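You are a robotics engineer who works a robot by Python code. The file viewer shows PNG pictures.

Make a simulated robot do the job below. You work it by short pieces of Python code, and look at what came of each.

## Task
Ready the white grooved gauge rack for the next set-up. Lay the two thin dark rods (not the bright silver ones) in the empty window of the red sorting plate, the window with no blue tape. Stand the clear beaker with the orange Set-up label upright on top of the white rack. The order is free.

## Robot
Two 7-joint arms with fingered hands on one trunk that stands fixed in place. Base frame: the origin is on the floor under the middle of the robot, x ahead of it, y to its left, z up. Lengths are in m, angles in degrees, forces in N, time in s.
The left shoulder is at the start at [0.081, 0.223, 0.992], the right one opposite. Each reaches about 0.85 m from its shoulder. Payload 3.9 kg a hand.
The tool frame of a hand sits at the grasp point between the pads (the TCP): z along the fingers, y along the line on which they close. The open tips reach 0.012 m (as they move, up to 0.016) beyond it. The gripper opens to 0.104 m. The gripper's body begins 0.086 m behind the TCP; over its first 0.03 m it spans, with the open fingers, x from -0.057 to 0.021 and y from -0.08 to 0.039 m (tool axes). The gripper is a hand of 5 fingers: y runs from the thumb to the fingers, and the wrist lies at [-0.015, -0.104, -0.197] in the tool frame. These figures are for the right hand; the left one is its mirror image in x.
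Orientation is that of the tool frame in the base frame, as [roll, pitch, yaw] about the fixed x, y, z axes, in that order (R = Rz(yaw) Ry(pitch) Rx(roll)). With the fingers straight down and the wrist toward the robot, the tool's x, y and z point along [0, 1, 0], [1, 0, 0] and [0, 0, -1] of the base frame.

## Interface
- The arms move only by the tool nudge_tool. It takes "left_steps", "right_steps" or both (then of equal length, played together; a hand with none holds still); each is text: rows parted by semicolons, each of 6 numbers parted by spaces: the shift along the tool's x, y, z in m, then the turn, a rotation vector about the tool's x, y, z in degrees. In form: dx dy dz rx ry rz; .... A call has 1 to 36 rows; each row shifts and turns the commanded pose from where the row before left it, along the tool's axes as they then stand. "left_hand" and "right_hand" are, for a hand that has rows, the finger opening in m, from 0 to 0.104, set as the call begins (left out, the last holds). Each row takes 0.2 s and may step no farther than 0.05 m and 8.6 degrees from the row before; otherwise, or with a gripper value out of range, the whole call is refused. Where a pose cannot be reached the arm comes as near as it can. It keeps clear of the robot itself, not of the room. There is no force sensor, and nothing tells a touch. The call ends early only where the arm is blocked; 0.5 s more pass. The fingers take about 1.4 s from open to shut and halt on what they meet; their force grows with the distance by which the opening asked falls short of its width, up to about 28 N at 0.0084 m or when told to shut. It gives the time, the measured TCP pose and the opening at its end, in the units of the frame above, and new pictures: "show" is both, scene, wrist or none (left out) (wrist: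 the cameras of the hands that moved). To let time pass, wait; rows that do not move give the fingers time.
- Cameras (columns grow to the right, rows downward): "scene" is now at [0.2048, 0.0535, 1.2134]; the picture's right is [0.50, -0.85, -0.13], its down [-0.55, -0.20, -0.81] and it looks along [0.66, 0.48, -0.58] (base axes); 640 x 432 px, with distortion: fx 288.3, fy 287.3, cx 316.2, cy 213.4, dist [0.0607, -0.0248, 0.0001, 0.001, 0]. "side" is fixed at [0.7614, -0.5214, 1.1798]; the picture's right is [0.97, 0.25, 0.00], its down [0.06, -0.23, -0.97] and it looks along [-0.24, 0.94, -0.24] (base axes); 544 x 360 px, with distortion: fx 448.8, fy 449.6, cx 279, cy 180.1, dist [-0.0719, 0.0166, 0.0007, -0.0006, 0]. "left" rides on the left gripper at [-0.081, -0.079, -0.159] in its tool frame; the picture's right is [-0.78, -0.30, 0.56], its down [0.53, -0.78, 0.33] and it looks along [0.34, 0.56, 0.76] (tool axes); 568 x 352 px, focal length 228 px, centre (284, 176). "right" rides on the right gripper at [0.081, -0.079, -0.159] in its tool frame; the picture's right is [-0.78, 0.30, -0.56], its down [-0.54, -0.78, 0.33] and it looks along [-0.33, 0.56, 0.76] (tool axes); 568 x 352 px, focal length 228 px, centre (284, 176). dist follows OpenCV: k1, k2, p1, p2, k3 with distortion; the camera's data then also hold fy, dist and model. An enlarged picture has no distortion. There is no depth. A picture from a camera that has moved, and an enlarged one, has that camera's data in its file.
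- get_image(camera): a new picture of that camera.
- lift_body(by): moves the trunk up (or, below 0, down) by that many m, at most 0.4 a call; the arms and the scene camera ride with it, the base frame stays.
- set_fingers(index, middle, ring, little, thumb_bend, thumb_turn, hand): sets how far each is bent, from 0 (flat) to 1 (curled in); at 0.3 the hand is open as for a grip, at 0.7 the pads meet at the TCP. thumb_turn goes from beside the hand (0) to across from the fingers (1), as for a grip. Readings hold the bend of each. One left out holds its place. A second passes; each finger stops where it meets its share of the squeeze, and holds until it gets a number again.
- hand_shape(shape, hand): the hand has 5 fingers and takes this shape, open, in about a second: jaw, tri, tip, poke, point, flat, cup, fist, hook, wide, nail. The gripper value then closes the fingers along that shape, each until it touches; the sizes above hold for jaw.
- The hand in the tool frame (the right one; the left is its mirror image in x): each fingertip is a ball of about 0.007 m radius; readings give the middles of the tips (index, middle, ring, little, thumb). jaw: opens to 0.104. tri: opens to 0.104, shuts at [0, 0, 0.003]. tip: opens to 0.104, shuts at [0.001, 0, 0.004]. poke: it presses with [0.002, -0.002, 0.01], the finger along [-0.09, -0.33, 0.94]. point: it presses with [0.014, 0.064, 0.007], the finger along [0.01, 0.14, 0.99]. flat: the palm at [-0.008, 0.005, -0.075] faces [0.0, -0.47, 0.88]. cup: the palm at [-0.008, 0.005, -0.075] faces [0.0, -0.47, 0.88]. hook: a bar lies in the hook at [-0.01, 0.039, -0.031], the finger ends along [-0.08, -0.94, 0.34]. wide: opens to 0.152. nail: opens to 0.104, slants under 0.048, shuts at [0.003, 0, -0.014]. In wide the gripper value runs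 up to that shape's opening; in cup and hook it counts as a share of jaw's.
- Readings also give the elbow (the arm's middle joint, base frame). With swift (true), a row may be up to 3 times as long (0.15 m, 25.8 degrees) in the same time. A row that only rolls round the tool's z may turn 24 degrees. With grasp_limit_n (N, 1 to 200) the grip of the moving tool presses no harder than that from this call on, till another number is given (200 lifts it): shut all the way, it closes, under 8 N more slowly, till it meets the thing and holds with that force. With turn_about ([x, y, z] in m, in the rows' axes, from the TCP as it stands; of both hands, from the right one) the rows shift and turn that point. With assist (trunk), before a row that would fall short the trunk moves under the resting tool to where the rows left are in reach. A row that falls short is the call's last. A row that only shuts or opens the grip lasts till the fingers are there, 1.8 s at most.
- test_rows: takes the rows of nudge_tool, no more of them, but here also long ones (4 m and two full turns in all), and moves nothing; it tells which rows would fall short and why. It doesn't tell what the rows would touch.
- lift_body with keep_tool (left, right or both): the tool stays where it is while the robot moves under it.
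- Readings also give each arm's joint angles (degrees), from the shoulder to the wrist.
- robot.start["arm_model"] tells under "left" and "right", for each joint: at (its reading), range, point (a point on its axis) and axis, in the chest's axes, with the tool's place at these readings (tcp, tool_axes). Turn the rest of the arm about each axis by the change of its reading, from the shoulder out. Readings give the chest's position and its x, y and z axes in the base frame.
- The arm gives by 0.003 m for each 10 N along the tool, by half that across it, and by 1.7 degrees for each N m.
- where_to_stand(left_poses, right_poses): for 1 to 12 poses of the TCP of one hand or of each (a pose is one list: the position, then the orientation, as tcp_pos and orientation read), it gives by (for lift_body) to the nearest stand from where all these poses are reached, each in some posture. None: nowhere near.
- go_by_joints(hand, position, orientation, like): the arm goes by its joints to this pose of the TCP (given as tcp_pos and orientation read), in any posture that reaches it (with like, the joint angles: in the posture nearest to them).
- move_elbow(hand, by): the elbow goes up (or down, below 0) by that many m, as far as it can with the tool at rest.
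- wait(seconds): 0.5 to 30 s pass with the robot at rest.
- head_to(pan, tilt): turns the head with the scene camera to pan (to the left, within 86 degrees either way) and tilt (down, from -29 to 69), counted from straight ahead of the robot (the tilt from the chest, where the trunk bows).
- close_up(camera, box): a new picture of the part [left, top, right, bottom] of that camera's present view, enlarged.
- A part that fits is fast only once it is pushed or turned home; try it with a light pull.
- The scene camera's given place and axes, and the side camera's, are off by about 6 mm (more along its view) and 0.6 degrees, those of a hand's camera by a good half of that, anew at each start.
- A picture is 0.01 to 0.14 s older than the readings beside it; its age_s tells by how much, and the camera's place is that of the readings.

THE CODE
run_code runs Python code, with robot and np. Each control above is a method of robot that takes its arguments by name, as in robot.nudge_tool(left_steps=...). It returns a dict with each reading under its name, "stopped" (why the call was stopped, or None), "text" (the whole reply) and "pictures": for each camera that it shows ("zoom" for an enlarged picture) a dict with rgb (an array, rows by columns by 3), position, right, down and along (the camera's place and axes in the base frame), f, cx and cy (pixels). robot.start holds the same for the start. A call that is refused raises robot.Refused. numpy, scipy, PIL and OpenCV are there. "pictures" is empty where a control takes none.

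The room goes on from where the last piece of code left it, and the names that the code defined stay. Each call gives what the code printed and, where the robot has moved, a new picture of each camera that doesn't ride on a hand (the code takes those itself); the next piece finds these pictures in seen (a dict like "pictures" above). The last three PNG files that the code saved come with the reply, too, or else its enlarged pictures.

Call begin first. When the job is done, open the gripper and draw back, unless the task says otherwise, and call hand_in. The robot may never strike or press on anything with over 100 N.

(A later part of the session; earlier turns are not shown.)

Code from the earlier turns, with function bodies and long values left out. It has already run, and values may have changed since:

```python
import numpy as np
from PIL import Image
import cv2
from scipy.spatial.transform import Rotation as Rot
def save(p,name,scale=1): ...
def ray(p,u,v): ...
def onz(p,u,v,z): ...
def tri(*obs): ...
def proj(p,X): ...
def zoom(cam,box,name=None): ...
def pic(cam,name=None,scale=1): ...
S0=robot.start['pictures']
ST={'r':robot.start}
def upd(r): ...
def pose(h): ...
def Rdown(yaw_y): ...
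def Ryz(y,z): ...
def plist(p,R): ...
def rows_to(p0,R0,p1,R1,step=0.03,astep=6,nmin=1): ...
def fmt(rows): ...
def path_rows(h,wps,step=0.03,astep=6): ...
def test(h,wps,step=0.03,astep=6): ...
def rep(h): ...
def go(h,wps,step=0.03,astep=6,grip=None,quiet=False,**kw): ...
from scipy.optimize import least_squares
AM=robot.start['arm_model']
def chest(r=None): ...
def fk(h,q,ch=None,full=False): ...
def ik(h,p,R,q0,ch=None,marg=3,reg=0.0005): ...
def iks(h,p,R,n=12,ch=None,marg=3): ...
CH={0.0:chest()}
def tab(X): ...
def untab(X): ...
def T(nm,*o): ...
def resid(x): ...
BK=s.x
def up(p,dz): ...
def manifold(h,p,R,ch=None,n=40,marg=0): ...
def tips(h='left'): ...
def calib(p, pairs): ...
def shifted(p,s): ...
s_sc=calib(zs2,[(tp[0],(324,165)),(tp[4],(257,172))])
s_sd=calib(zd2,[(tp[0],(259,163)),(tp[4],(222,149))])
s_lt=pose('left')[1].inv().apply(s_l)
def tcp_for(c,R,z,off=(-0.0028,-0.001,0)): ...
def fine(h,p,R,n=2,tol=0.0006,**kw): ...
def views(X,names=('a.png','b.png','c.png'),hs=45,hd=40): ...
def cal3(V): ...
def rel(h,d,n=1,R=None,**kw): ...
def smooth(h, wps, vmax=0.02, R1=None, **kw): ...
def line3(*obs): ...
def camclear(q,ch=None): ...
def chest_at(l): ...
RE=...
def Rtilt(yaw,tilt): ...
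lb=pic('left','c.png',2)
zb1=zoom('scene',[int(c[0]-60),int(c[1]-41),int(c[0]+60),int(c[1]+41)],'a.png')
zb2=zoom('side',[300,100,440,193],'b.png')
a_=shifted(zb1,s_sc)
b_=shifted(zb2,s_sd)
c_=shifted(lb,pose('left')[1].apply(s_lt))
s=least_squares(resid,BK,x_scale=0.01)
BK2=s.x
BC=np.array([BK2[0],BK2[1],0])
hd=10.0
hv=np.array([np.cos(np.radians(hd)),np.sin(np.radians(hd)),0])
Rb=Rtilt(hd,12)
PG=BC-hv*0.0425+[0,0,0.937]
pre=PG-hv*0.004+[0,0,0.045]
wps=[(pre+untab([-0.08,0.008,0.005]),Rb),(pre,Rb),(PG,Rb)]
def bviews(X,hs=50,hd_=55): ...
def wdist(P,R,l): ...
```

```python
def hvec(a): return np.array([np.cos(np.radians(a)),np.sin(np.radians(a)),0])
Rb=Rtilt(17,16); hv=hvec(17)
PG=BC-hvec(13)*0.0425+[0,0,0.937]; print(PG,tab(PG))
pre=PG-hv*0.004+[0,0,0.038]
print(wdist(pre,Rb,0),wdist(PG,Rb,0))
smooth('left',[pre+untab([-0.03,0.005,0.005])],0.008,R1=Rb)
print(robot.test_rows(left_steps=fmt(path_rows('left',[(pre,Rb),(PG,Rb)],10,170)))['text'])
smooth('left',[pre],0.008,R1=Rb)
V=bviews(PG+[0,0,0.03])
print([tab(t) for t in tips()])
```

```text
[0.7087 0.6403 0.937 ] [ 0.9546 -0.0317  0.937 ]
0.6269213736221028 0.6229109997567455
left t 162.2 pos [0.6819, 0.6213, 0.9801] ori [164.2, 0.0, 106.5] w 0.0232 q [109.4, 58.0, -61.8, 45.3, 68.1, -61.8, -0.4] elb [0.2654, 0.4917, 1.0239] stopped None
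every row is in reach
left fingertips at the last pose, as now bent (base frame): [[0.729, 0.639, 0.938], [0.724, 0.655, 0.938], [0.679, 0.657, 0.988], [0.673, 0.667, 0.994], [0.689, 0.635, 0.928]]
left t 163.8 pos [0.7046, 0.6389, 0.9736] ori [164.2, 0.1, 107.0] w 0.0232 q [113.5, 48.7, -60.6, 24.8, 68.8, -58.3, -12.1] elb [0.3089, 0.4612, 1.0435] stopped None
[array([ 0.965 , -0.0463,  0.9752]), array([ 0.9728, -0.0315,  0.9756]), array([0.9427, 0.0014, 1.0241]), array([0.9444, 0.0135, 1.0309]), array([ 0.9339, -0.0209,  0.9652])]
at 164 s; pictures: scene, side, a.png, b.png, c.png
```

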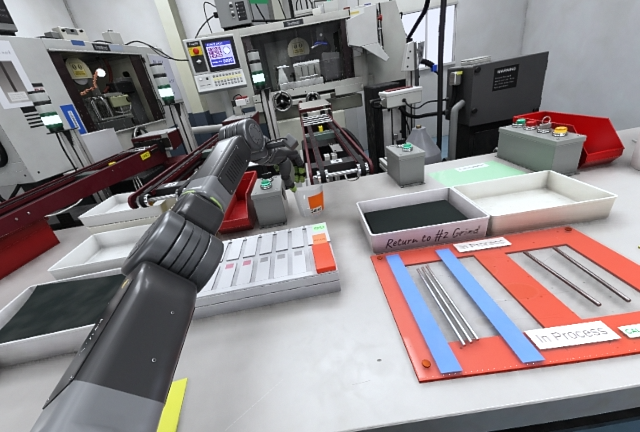

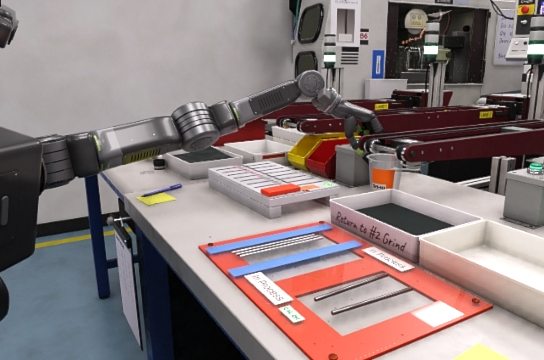

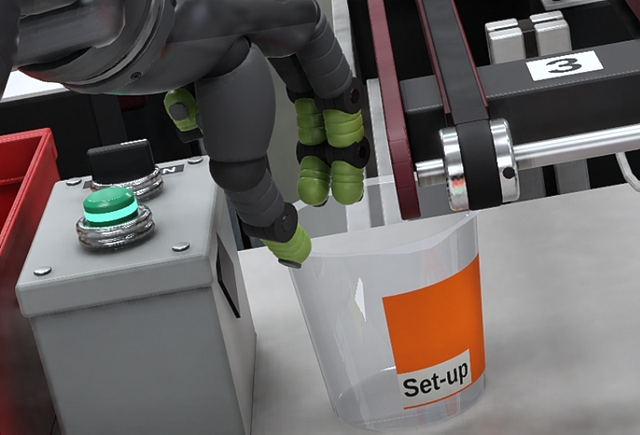

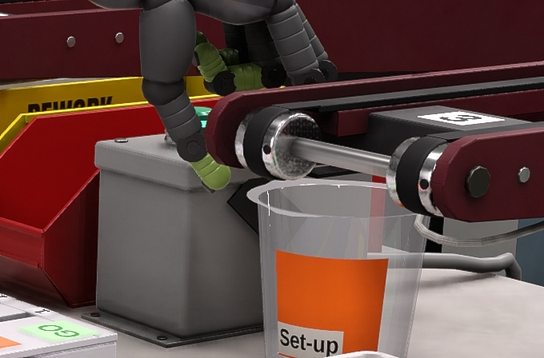

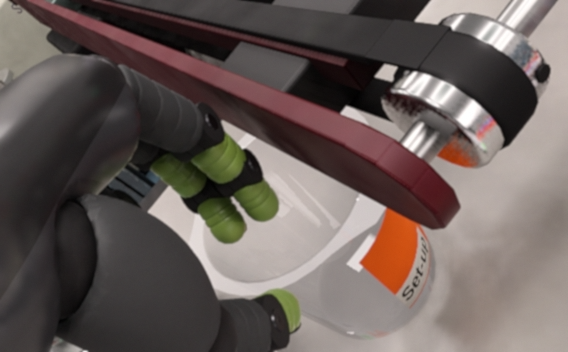

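```python
def overlay(V,c,z0=0.8595,extra=()):
    for p,nm in zip(cal3(V),('a.png','b.png','c.png')):
        im=np.ascontiguousarray(p['rgb']).copy(); th=np.linspace(0,2*np.pi,60)
        for rad,z in ((0.0517,z0+0.0938),(0.0357,z0)):
            for t in th:
                u,v=proj(p,[c[0]+rad*np.cos(t),c[1]+rad*np.sin(t),z]); cv2.circle(im,(int(round(u)),int(round(v))),1,(0,0,255),-1)
        for X in list(tips())+list(extra):
            u,v=proj(p,X); cv2.circle(im,(int(round(u)),int(round(v))),2,(255,0,0),-1)
        Image.fromarray(im).save(nm)
overlay(V,BC)
for t in (tips()[0],tips()[1],tips()[4]): print(np.linalg.norm((t-BC)[:2]))
```

```text
0.027025332016612166
0.028620697803056806
0.06585752329563904
at 164 s; pictures: a.png, b.png, c.png
```

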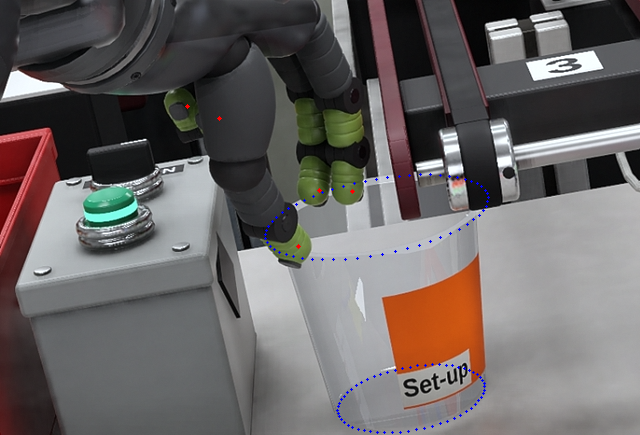

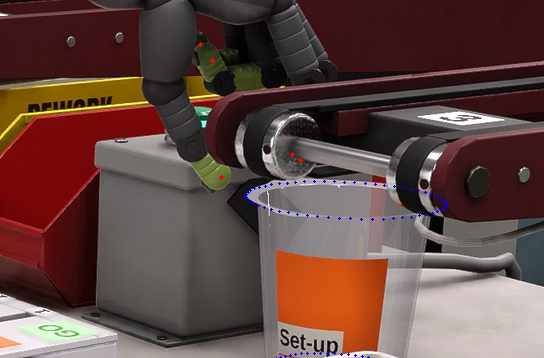

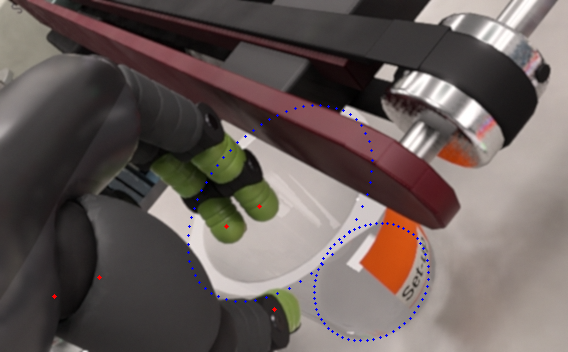

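```python
rel('left',np.array([0,0,-0.022])+hv*0.001,6)
rel('left',np.array([0,0,-0.013])+hv*0.002,4)
V=bviews(PG+[0,0,0.02])
print([tab(t) for t in tips()])
for t in (tips()[0],tips()[1],tips()[4]): print(np.linalg.norm((t-BC)[:2]))
overlay(V,BC)
```

```text
left t 165.3 pos [0.7042, 0.6395, 0.9525] ori [164.2, 0.0, 107.0] w 0.0232 q [109.4, 50.8, -59.8, 28.9, 69.1, -56.6, -10.0] elb [0.2975, 0.4664, 1.0276] stopped None
left t 166.4 pos [0.7073, 0.6397, 0.9397] ori [164.2, 0.0, 107.0] w 0.0232 q [107.5, 51.0, -59.3, 29.4, 69.5, -55.3, -9.9] elb [0.2974, 0.467, 1.0199] stopped None
[array([ 0.9675, -0.0476,  0.9413]), array([ 0.9753, -0.0328,  0.9418]), array([0.9452, 0.    , 0.9902]), array([0.9468, 0.0121, 0.9971]), array([ 0.9364, -0.0222,  0.9313])]
0.02427526552854791
0.0260517537095955
0.06304463834575948
at 166 s; pictures: scene, side, a.png, b.png, c.png
```

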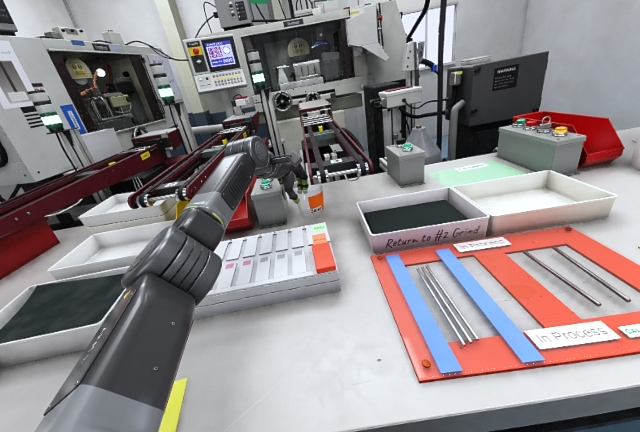

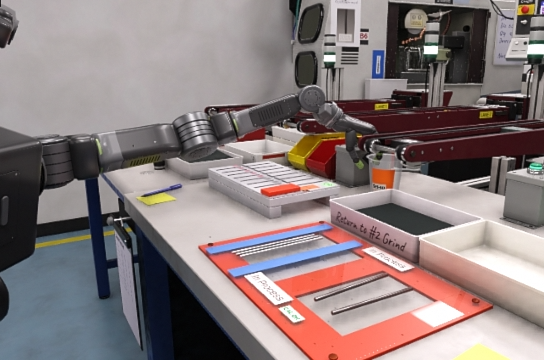

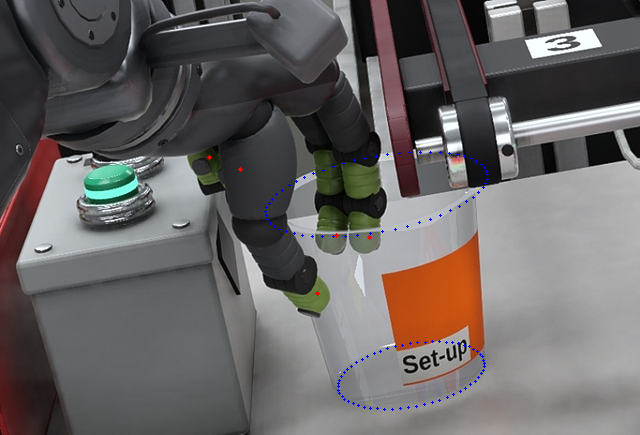

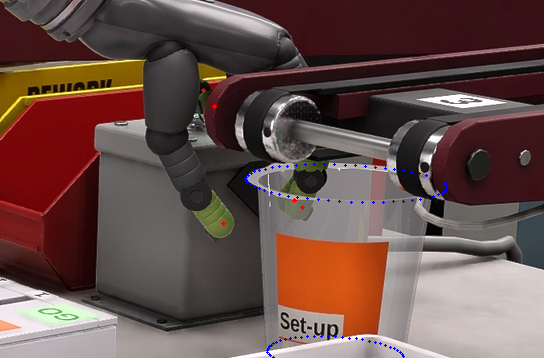

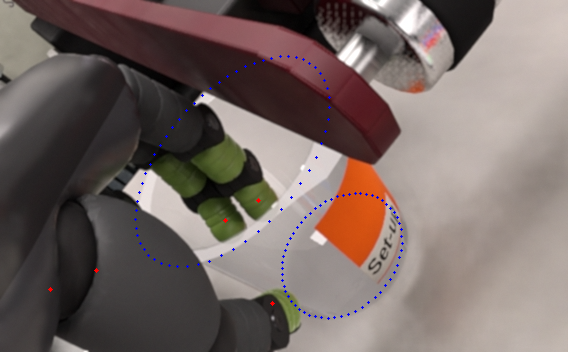

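```python
rel('left',np.array([0,0,-0.003]),2)
r=upd(robot.nudge_tool(left_steps='0 0 0 0 0 0',left_hand=0.0,grasp_limit_n=12)); rep('left'); print(r['left_fingertips'],r['left_bend'])
upd(robot.wait(seconds=0.5))
V=bviews(PG+[0.01,0,-0.01])
overlay(V,BC)
```

```text
left t 167.1 pos [0.7074, 0.6399, 0.9359] ori [164.3, 0.1, 106.9] w 0.0232 q [107.2, 50.9, -59.2, 29.2, 69.6, -55.0, -10.1] elb [0.2986, 0.4679, 1.0196] stopped None
left t 168.5 pos [0.7073, 0.6402, 0.9356] ori [164.1, 0.1, 107.1] w 0.001 q [107.2, 50.9, -59.2, 29.1, 69.6, -55.0, -10.1] elb [0.2986, 0.4679, 1.0196] stopped None
[[-0.0079, 0.0051, 0.0041], [0.0089, 0.0083, 0.004], [0.0244, -0.0062, -0.0581], [0.0365, -0.0081, -0.0642], [0.0, -0.0084, 0.0028]] [0.7, 0.7, 0.97, 0.98, 0.69, 1.0]
at 169 s; pictures: scene, side, a.png, b.png, c.png
```

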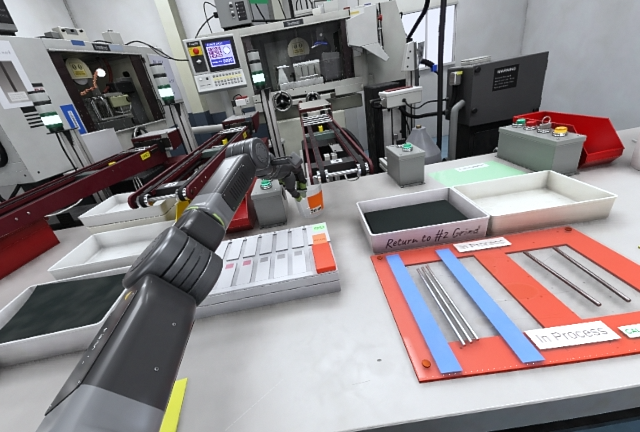

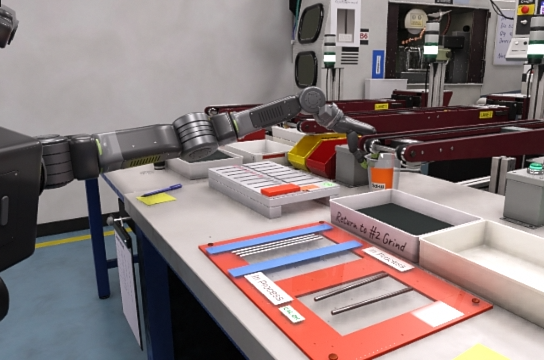

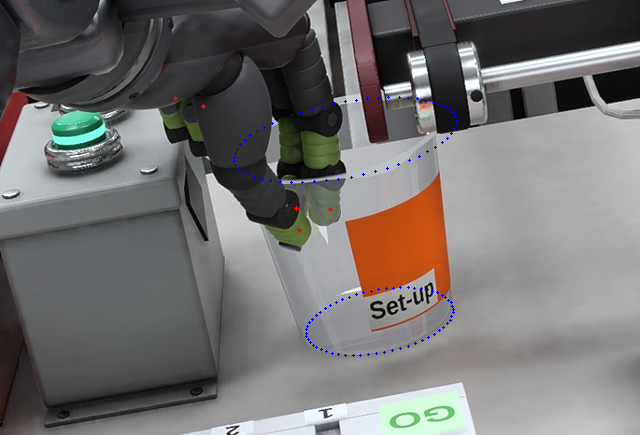

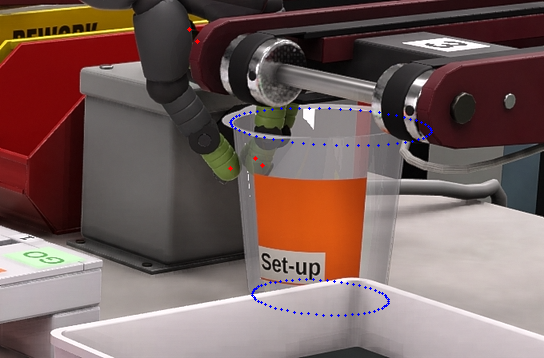

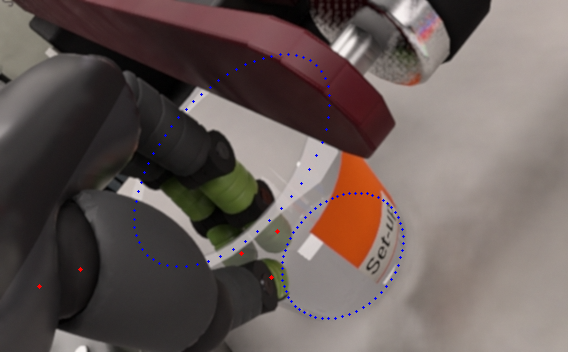

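```python
rel('left',np.array([0,0,0.008]),4)
rel('left',untab([-0.02,0.002,0]),5)
P,R=pose('left'); print(ST['r']['left_fingertips'])
V=bviews(P+[0.01,0,-0.01])
off=BC-np.array([0.7073,0.6402,0.9356])+[0,0,0.8595]; print(off)
c=P+off; overlay(V,c,c[2])
```

```text
left t 170.2 pos [0.7071, 0.6399, 0.9439] ori [164.2, 0.0, 107.0] w 0.0002 q [108.4, 50.6, -59.1, 28.6, 69.1, -55.9, -10.4] elb [0.2984, 0.464, 1.0231] stopped None
left t 171.6 pos [0.6907, 0.6275, 0.9453] ori [164.2, -0.1, 107.0] w 0.0 q [107.8, 58.2, -65.5, 43.9, 71.1, -57.0, -0.3] elb [0.2656, 0.4932, 1.0126] stopped None
[[-0.0095, 0.0063, 0.0038], [0.008, 0.0066, 0.004], [0.0261, -0.0055, -0.0649], [0.0364, -0.0061, -0.0704], [-0.0013, -0.0088, 0.0031]]
[ 0.0428  0.0097 -0.0761]
at 172 s; pictures: scene, side, a.png, b.png, c.png
```

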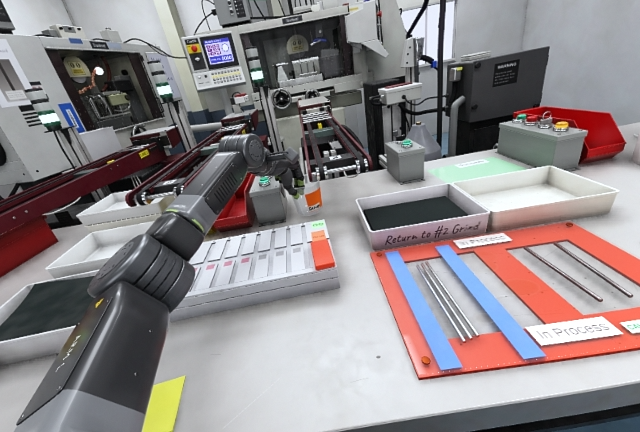

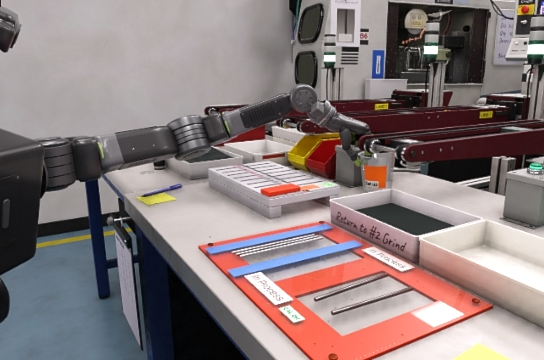

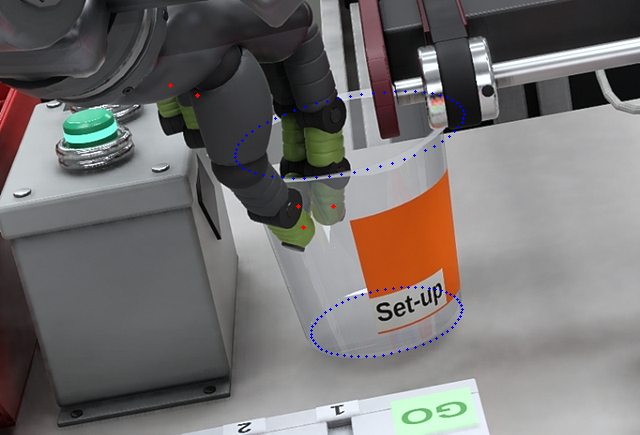

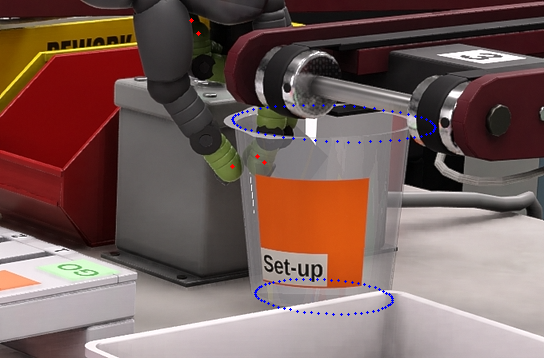

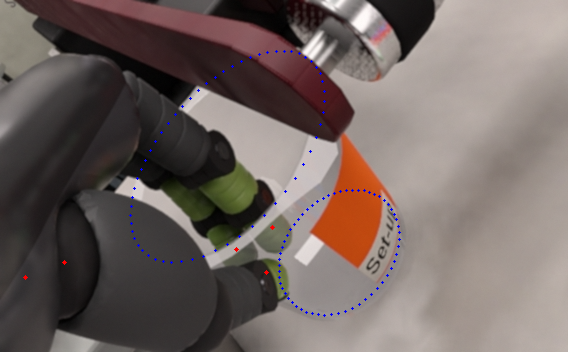

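```python
def bt(u,v,zb): return untab([u,v,zb])-off
print(tab(pose('left')[0]+off))
smooth('left',[bt(0.895,-0.047,0.869),bt(0.876,-0.025,0.869),bt(0.873,0.005,0.869)],0.01)
P,R=pose('left'); print(ST['r']['left_fingertips'],tab(P+off))
V=bviews(P+[0.02,0,-0.01],hs=55,hd_=62)
c=P+off; overlay(V,c,c[2])
```

```text
[ 0.9703 -0.0512  0.8692]
left t 176.3 pos [0.5829, 0.5996, 0.9443] ori [164.2, 0.0, 107.0] w 0.0 q [100.4, 81.4, -63.9, 81.7, 71.1, -60.9, 17.4] elb [0.1473, 0.5424, 0.9942] stopped None
[[-0.0095, 0.0063, 0.0038], [0.008, 0.0066, 0.004], [0.0261, -0.0055, -0.0649], [0.0364, -0.0061, -0.0704], [-0.0013, -0.0088, 0.0031]] [0.8733 0.0036 0.8682]
at 176 s; pictures: scene, side, a.png, b.png, c.png
```

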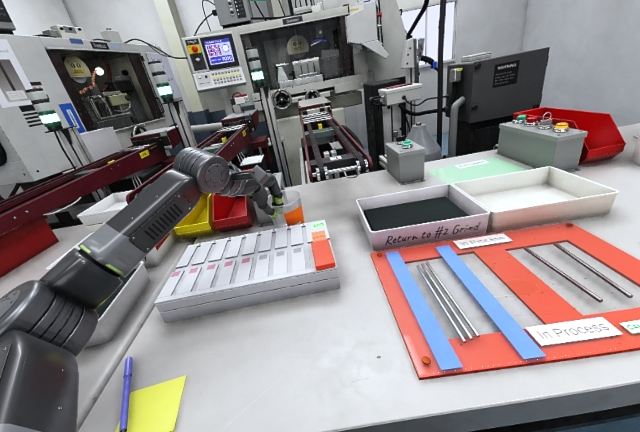

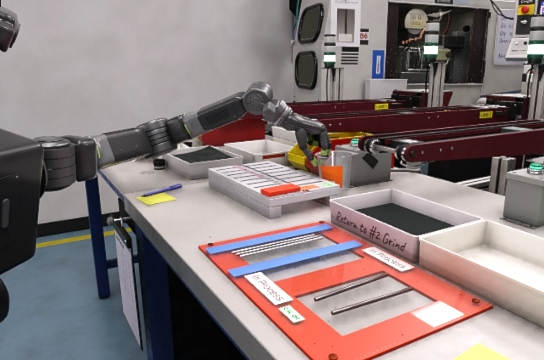

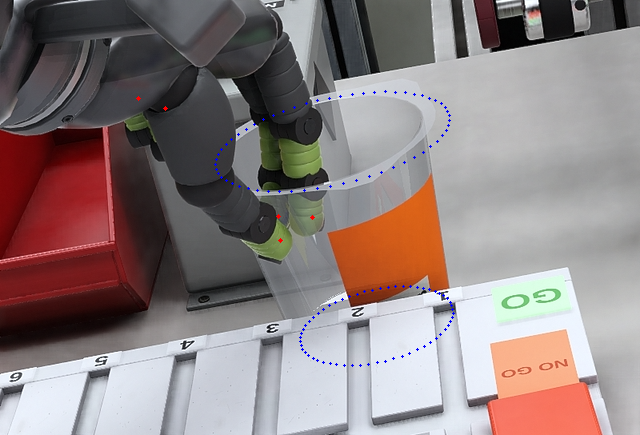

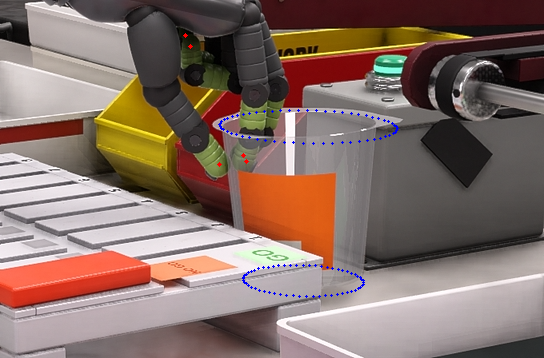

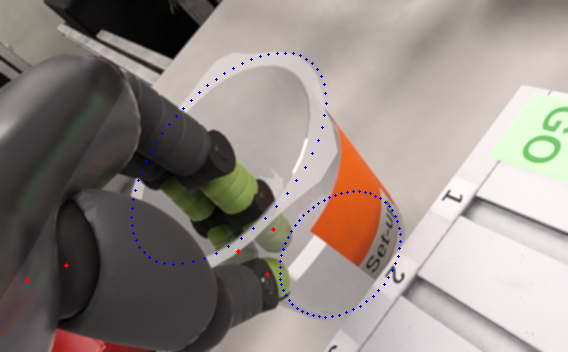

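```python
smooth('left',[bt(0.873,0.008,0.935)],0.012)
smooth('left',[bt(0.79,0.045,0.937)],0.015)
P,R=pose('left')
if ST['r']['left_elbow'][2]>0.97:
    smooth('left',[bt(0.714,0.083,0.93)],0.015)
P,R=pose('left'); print(ST['r']['left_fingertips'],tab(P+off),camclear(ST['r']['left_joint angles']))
upd(robot.head_to(pan=50,tilt=22))
V=bviews(P+[0.03,0.01,-0.03],hs=65,hd_=55)
c=P+off; overlay(V,c,c[2])
```

```text
left t 178.4 pos [0.5786, 0.6018, 1.0107] ori [164.4, 0.1, 106.9] w 0.0004 q [107.8, 76.5, -58.6, 75.8, 69.7, -72.1, 12.2] elb [0.1715, 0.5381, 1.0055] stopped None
left t 180.7 pos [0.4945, 0.5705, 1.012] ori [164.2, 0.0, 107.1] w 0.0004 q [105.4, 91.0, -56.3, 96.8, 74.8, -75.0, 20.6] elb [0.0935, 0.5494, 1.0033] stopped None
left t 183.5 pos [0.4131, 0.5459, 1.008] ori [164.1, 0.1, 107.2] w 0.0003 q [108.3, 104.8, -57.2, 111.9, 81.4, -75.8, 24.0] elb [0.0165, 0.5428, 0.9957] stopped None
[[-0.0093, 0.0057, 0.0054], [0.008, 0.0066, 0.004], [0.0261, -0.0055, -0.0649], [0.0364, -0.0061, -0.0704], [-0.001, -0.008, 0.0026]] [0.7139 0.0829 0.9319] 0.1064712372157197
at 185 s; pictures: scene, side, a.png, b.png, c.png
```

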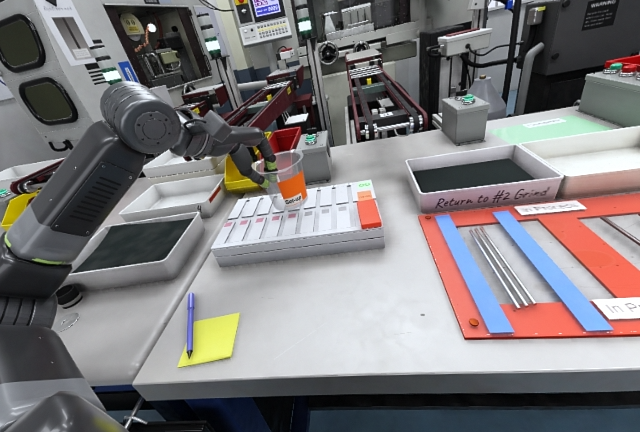

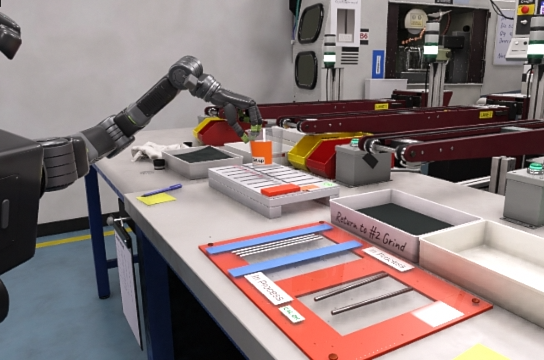

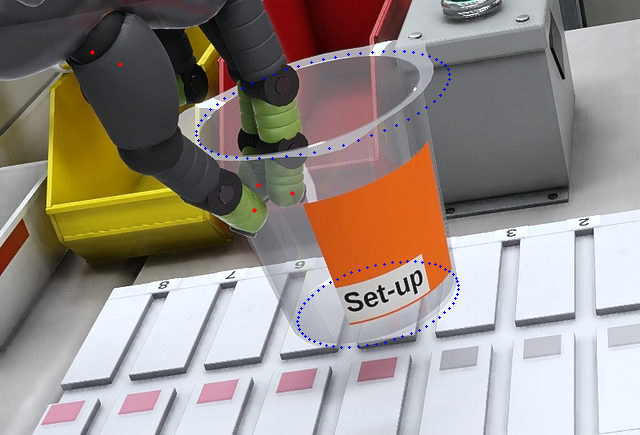

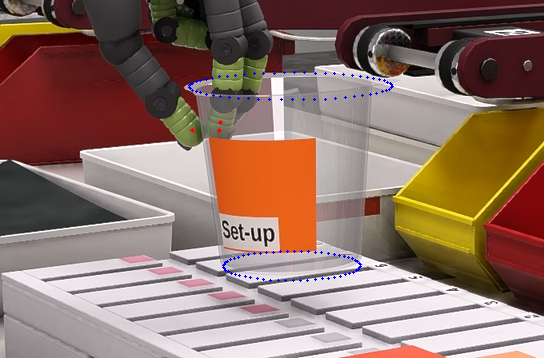

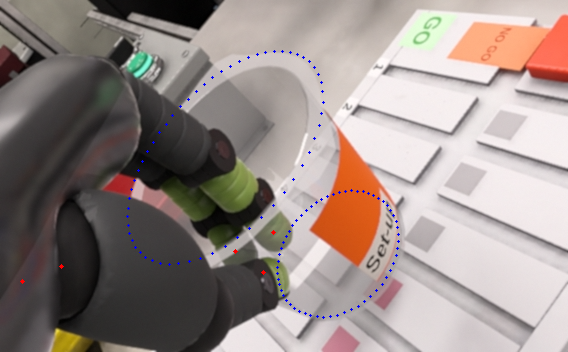

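```python
rel('left',[0,0,-0.018],6)
P,R=pose('left'); print(ST['r']['left_fingertips'],tab(P+off))
V=bviews(P+[0.03,0.01,-0.03],hs=65,hd_=55)
c=P+off; overlay(V,c,c[2])
```

```text
left t 186.2 pos [0.4131, 0.5465, 0.9881] ori [164.1, 0.0, 107.0] w 0.0003 q [107.3, 107.1, -60.3, 113.7, 81.0, -71.4, 24.6] elb [-0.0005, 0.5422, 0.9974] stopped None
[[-0.0108, 0.0066, 0.005], [0.008, 0.0066, 0.004], [0.0261, -0.0055, -0.0649], [0.0364, -0.0061, -0.0704], [-0.0017, -0.0075, 0.0028]] [0.7143 0.0833 0.912 ]
at 186 s; pictures: scene, side, a.png, b.png, c.png
```

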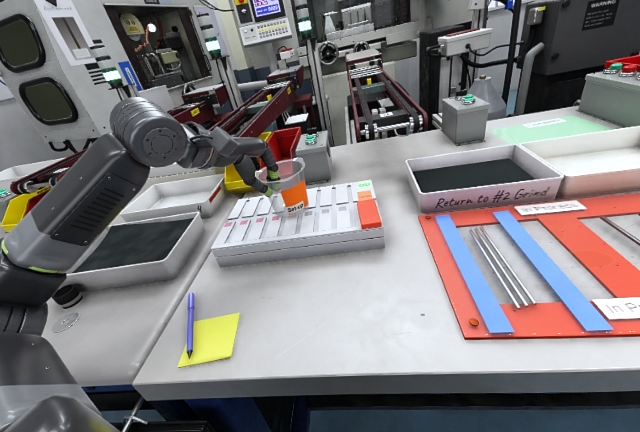

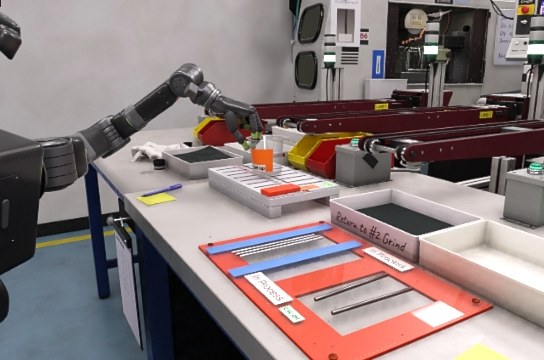

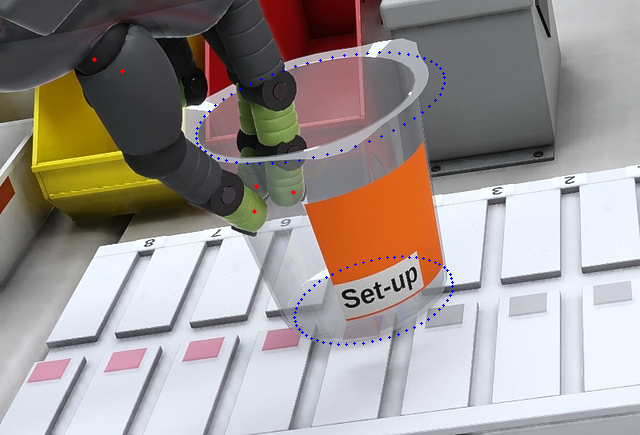

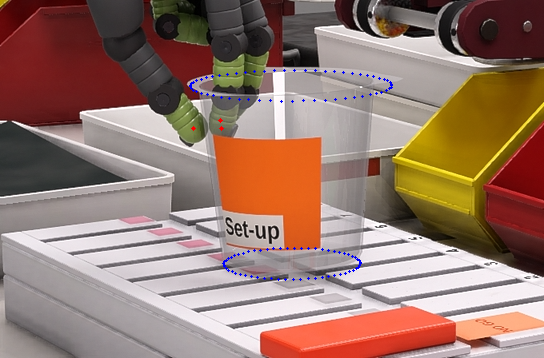

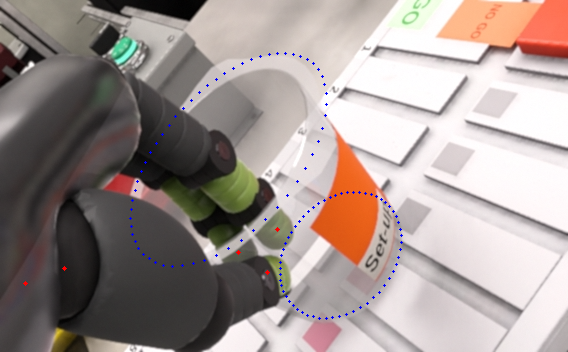

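```python
rel('left',[0,0,-0.003],3)
r=upd(robot.nudge_tool(left_steps='0 0 0 0 0 0; 0 0 0 0 0 0',left_hand=0.012)); rep('left')
r=upd(robot.nudge_tool(left_steps='0 0 0 0 0 0; 0 0 0 0 0 0',left_hand=0.032)); rep('left')
upd(robot.wait(seconds=1.0))
P,R=pose('left'); print(ST['r']['left_fingertips'],tab(P+off))
V=bviews(P+[0.03,0.01,-0.03],hs=65,hd_=55)
c=P+off; overlay(V,c,0.9098)
for t in (tips()[0],tips()[1],tips()[4]): print(np.linalg.norm((t-c)[:2]),t[2])
```

```text
left t 187.1 pos [0.4139, 0.5476, 0.9849] ori [164.1, 0.0, 107.0] w 0.0003 q [107.1, 107.5, -60.8, 114.0, 81.0, -70.8, 24.6] elb [-0.0007, 0.5408, 0.9977] stopped None
left t 188.9 pos [0.4139, 0.5476, 0.9849] ori [164.1, 0.0, 107.0] w 0.0112 q [107.1, 107.5, -60.8, 114.0, 81.0, -70.8, 24.6] elb [-0.0007, 0.5408, 0.9977] stopped None
left t 189.8 pos [0.4139, 0.5476, 0.9849] ori [164.1, 0.0, 107.0] w 0.0301 q [107.1, 107.5, -60.8, 114.0, 81.0, -70.8, 24.6] elb [-0.0007, 0.5408, 0.9977] stopped None
[[-0.0092, 0.0227, 0.0036], [0.0093, 0.0233, 0.0043], [0.0258, -0.007, -0.0546], [0.0369, -0.0089, -0.0618], [0.0007, -0.0242, 0.0033]] [0.7156 0.0836 0.9088]
0.021782396261463912 0.9876566055499411
0.023802546705064802 0.9871477621644721
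0.06627483583702296 0.9750964405861308
at 191 s; pictures: scene, side, a.png, b.png, c.png
```

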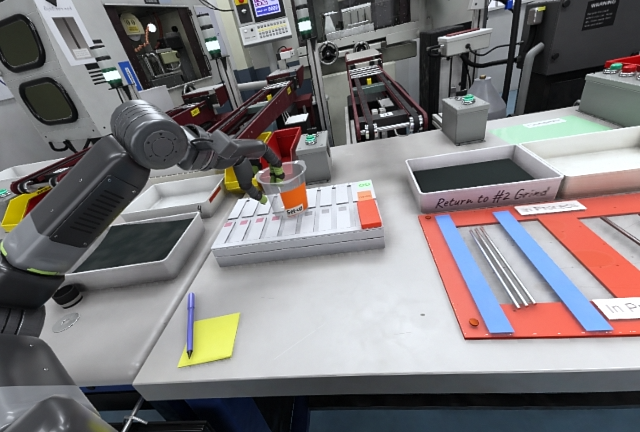

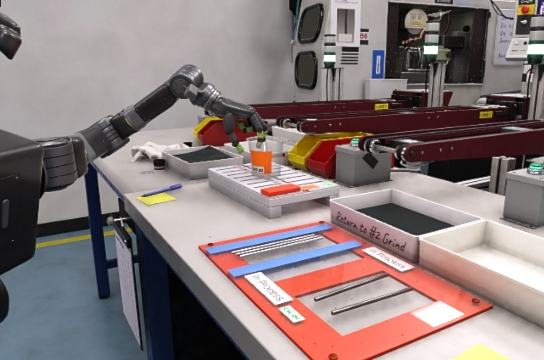

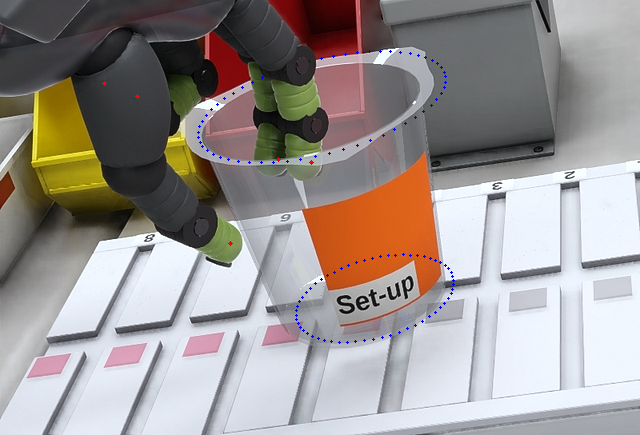

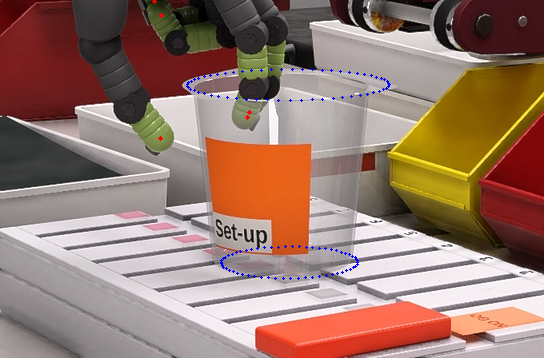

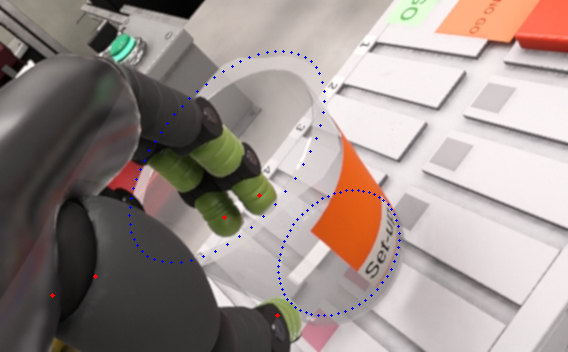

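```python
rel('left',-hv*0.007+[0,0,0.004],3)
rel('left',[0,0,0.06],10)
V=bviews(P+[0.03,0.01,-0.01],hs=75,hd_=62)
```

```text
left t 191.8 pos [0.406, 0.544, 0.9895] ori [164.1, 0.0, 107.0] w 0.0301 q [111.2, 107.6, -63.7, 115.0, 80.5, -72.4, 24.6] elb [0.0, 0.5383, 0.9941] stopped None
left t 194.2 pos [0.4071, 0.545, 1.0502] ori [164.1, 0.0, 107.0] w 0.0301 q [112.3, 99.6, -52.6, 108.2, 81.2, -85.2, 22.5] elb [0.0411, 0.5484, 1.0015] stopped None
at 194 s; pictures: scene, side, a.png, b.png, c.png
```

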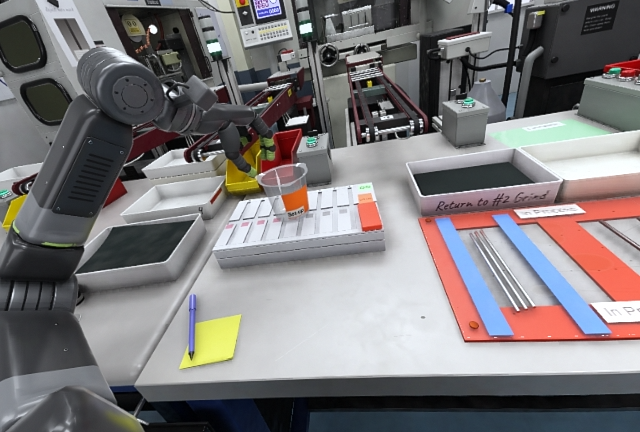

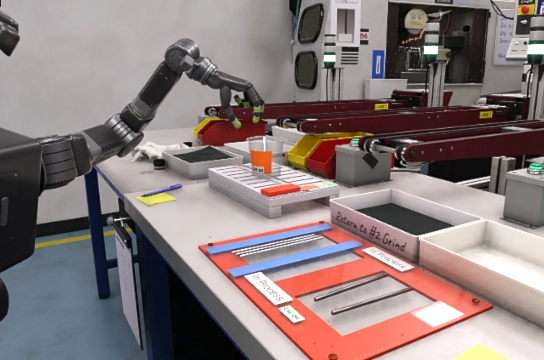

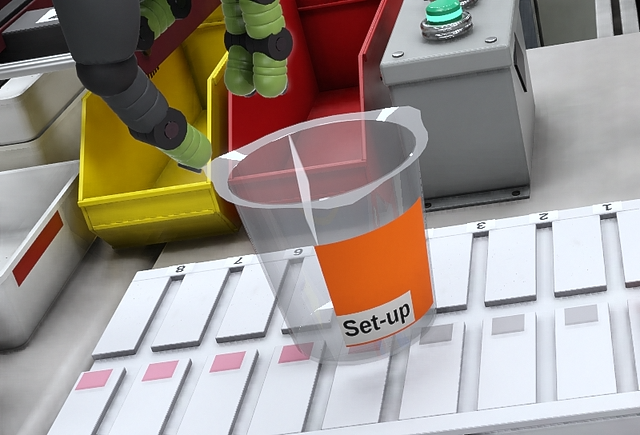

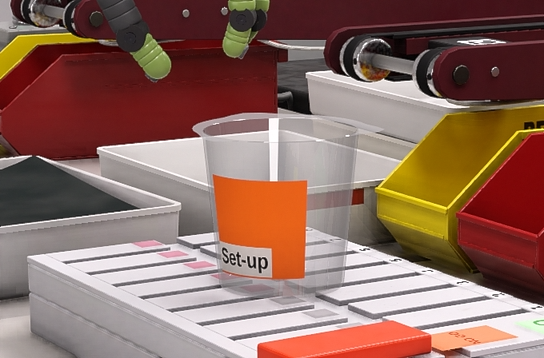

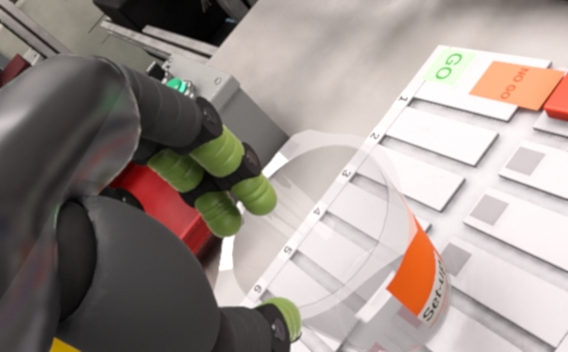

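```python
smooth('left',[[0.405,0.52,1.08],[0.39,0.40,1.09]],0.02,R1=Rtilt(0,5))
upd(robot.hand_shape(shape='jaw',hand='left'))
upd(robot.head_to(pan=31.3,tilt=23))
upd(robot.wait(seconds=4)); rep('left')
sN=pic('side'); cN=pic('scene')
A0=S0['side']['rgb'];A1=sN['rgb']
df=np.clip(np.abs(A0.astype(int)-A1.astype(int))*3,0,255).astype(np.uint8)
Image.fromarray(np.vstack([np.hstack([A0,A1]),np.hstack([df,df*0])])).save('a.png')
V=[zoom('scene',[380,150,600,280],'b.png'),zoom('side',[200,120,480,350],'c.png')]
for X in RE: print(proj(shifted(V[0],s_sc),X),proj(shifted(V[1],s_sd),X))
```

```text
left t 197.8 pos [0.3895, 0.3998, 1.0882] ori [174.9, 0.1, 90.3] w 0.0301 q [117.2, 78.8, -41.3, 111.3, 92.1, -110.7, 30.8] elb [0.1503, 0.5404, 1.0299] stopped None
left t 204.0 pos [0.389, 0.4001, 1.088] ori [174.9, 0.1, 90.3] w 0.0951 q [117.2, 78.9, -41.3, 111.4, 92.2, -110.7, 30.8] elb [0.1503, 0.5404, 1.0299] stopped None
[343.9945 255.419 ] [230.8237 276.5973]
[188.7267 143.4056] [343.0424 239.0497]
[408.0456 239.4748] [256.886  298.0127]
[256.9713 126.3455] [381.797 260.524]
at 205 s; pictures: scene, side, a.png, b.png, c.png
```

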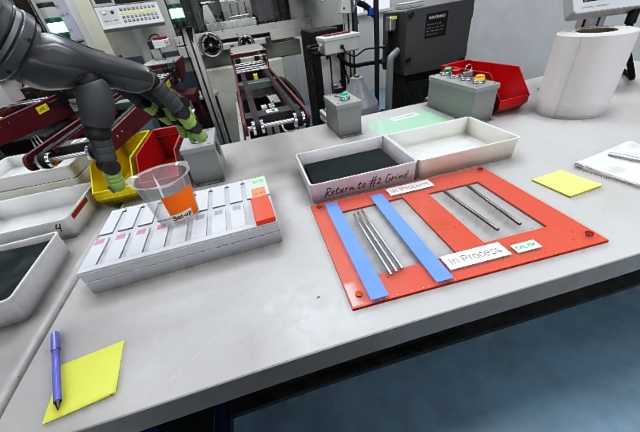

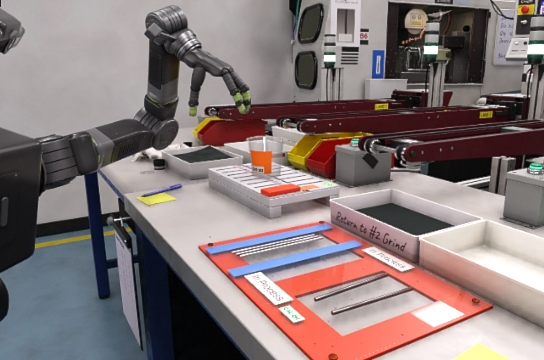

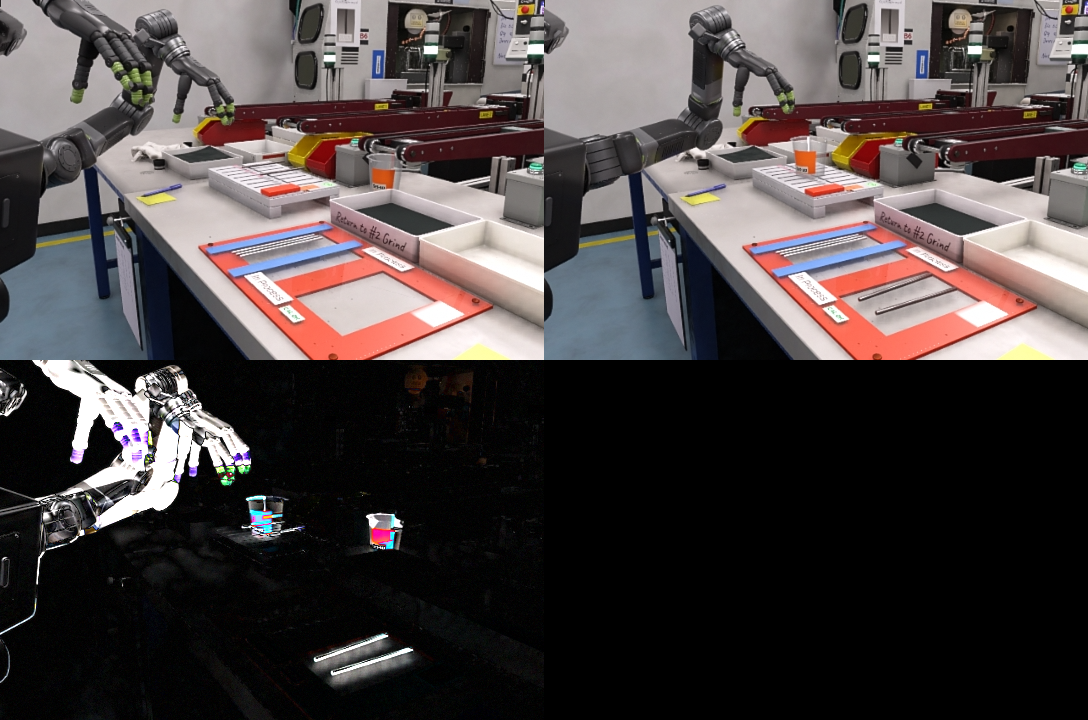

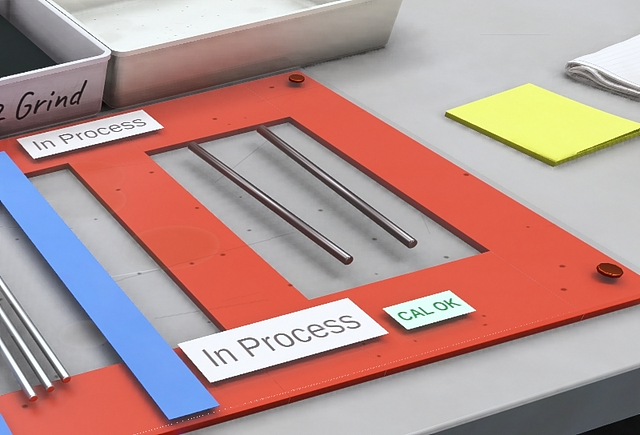

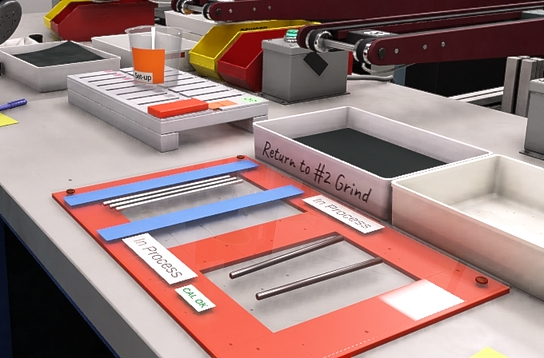

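Request:
hand_in()

```text
Handed in.
```

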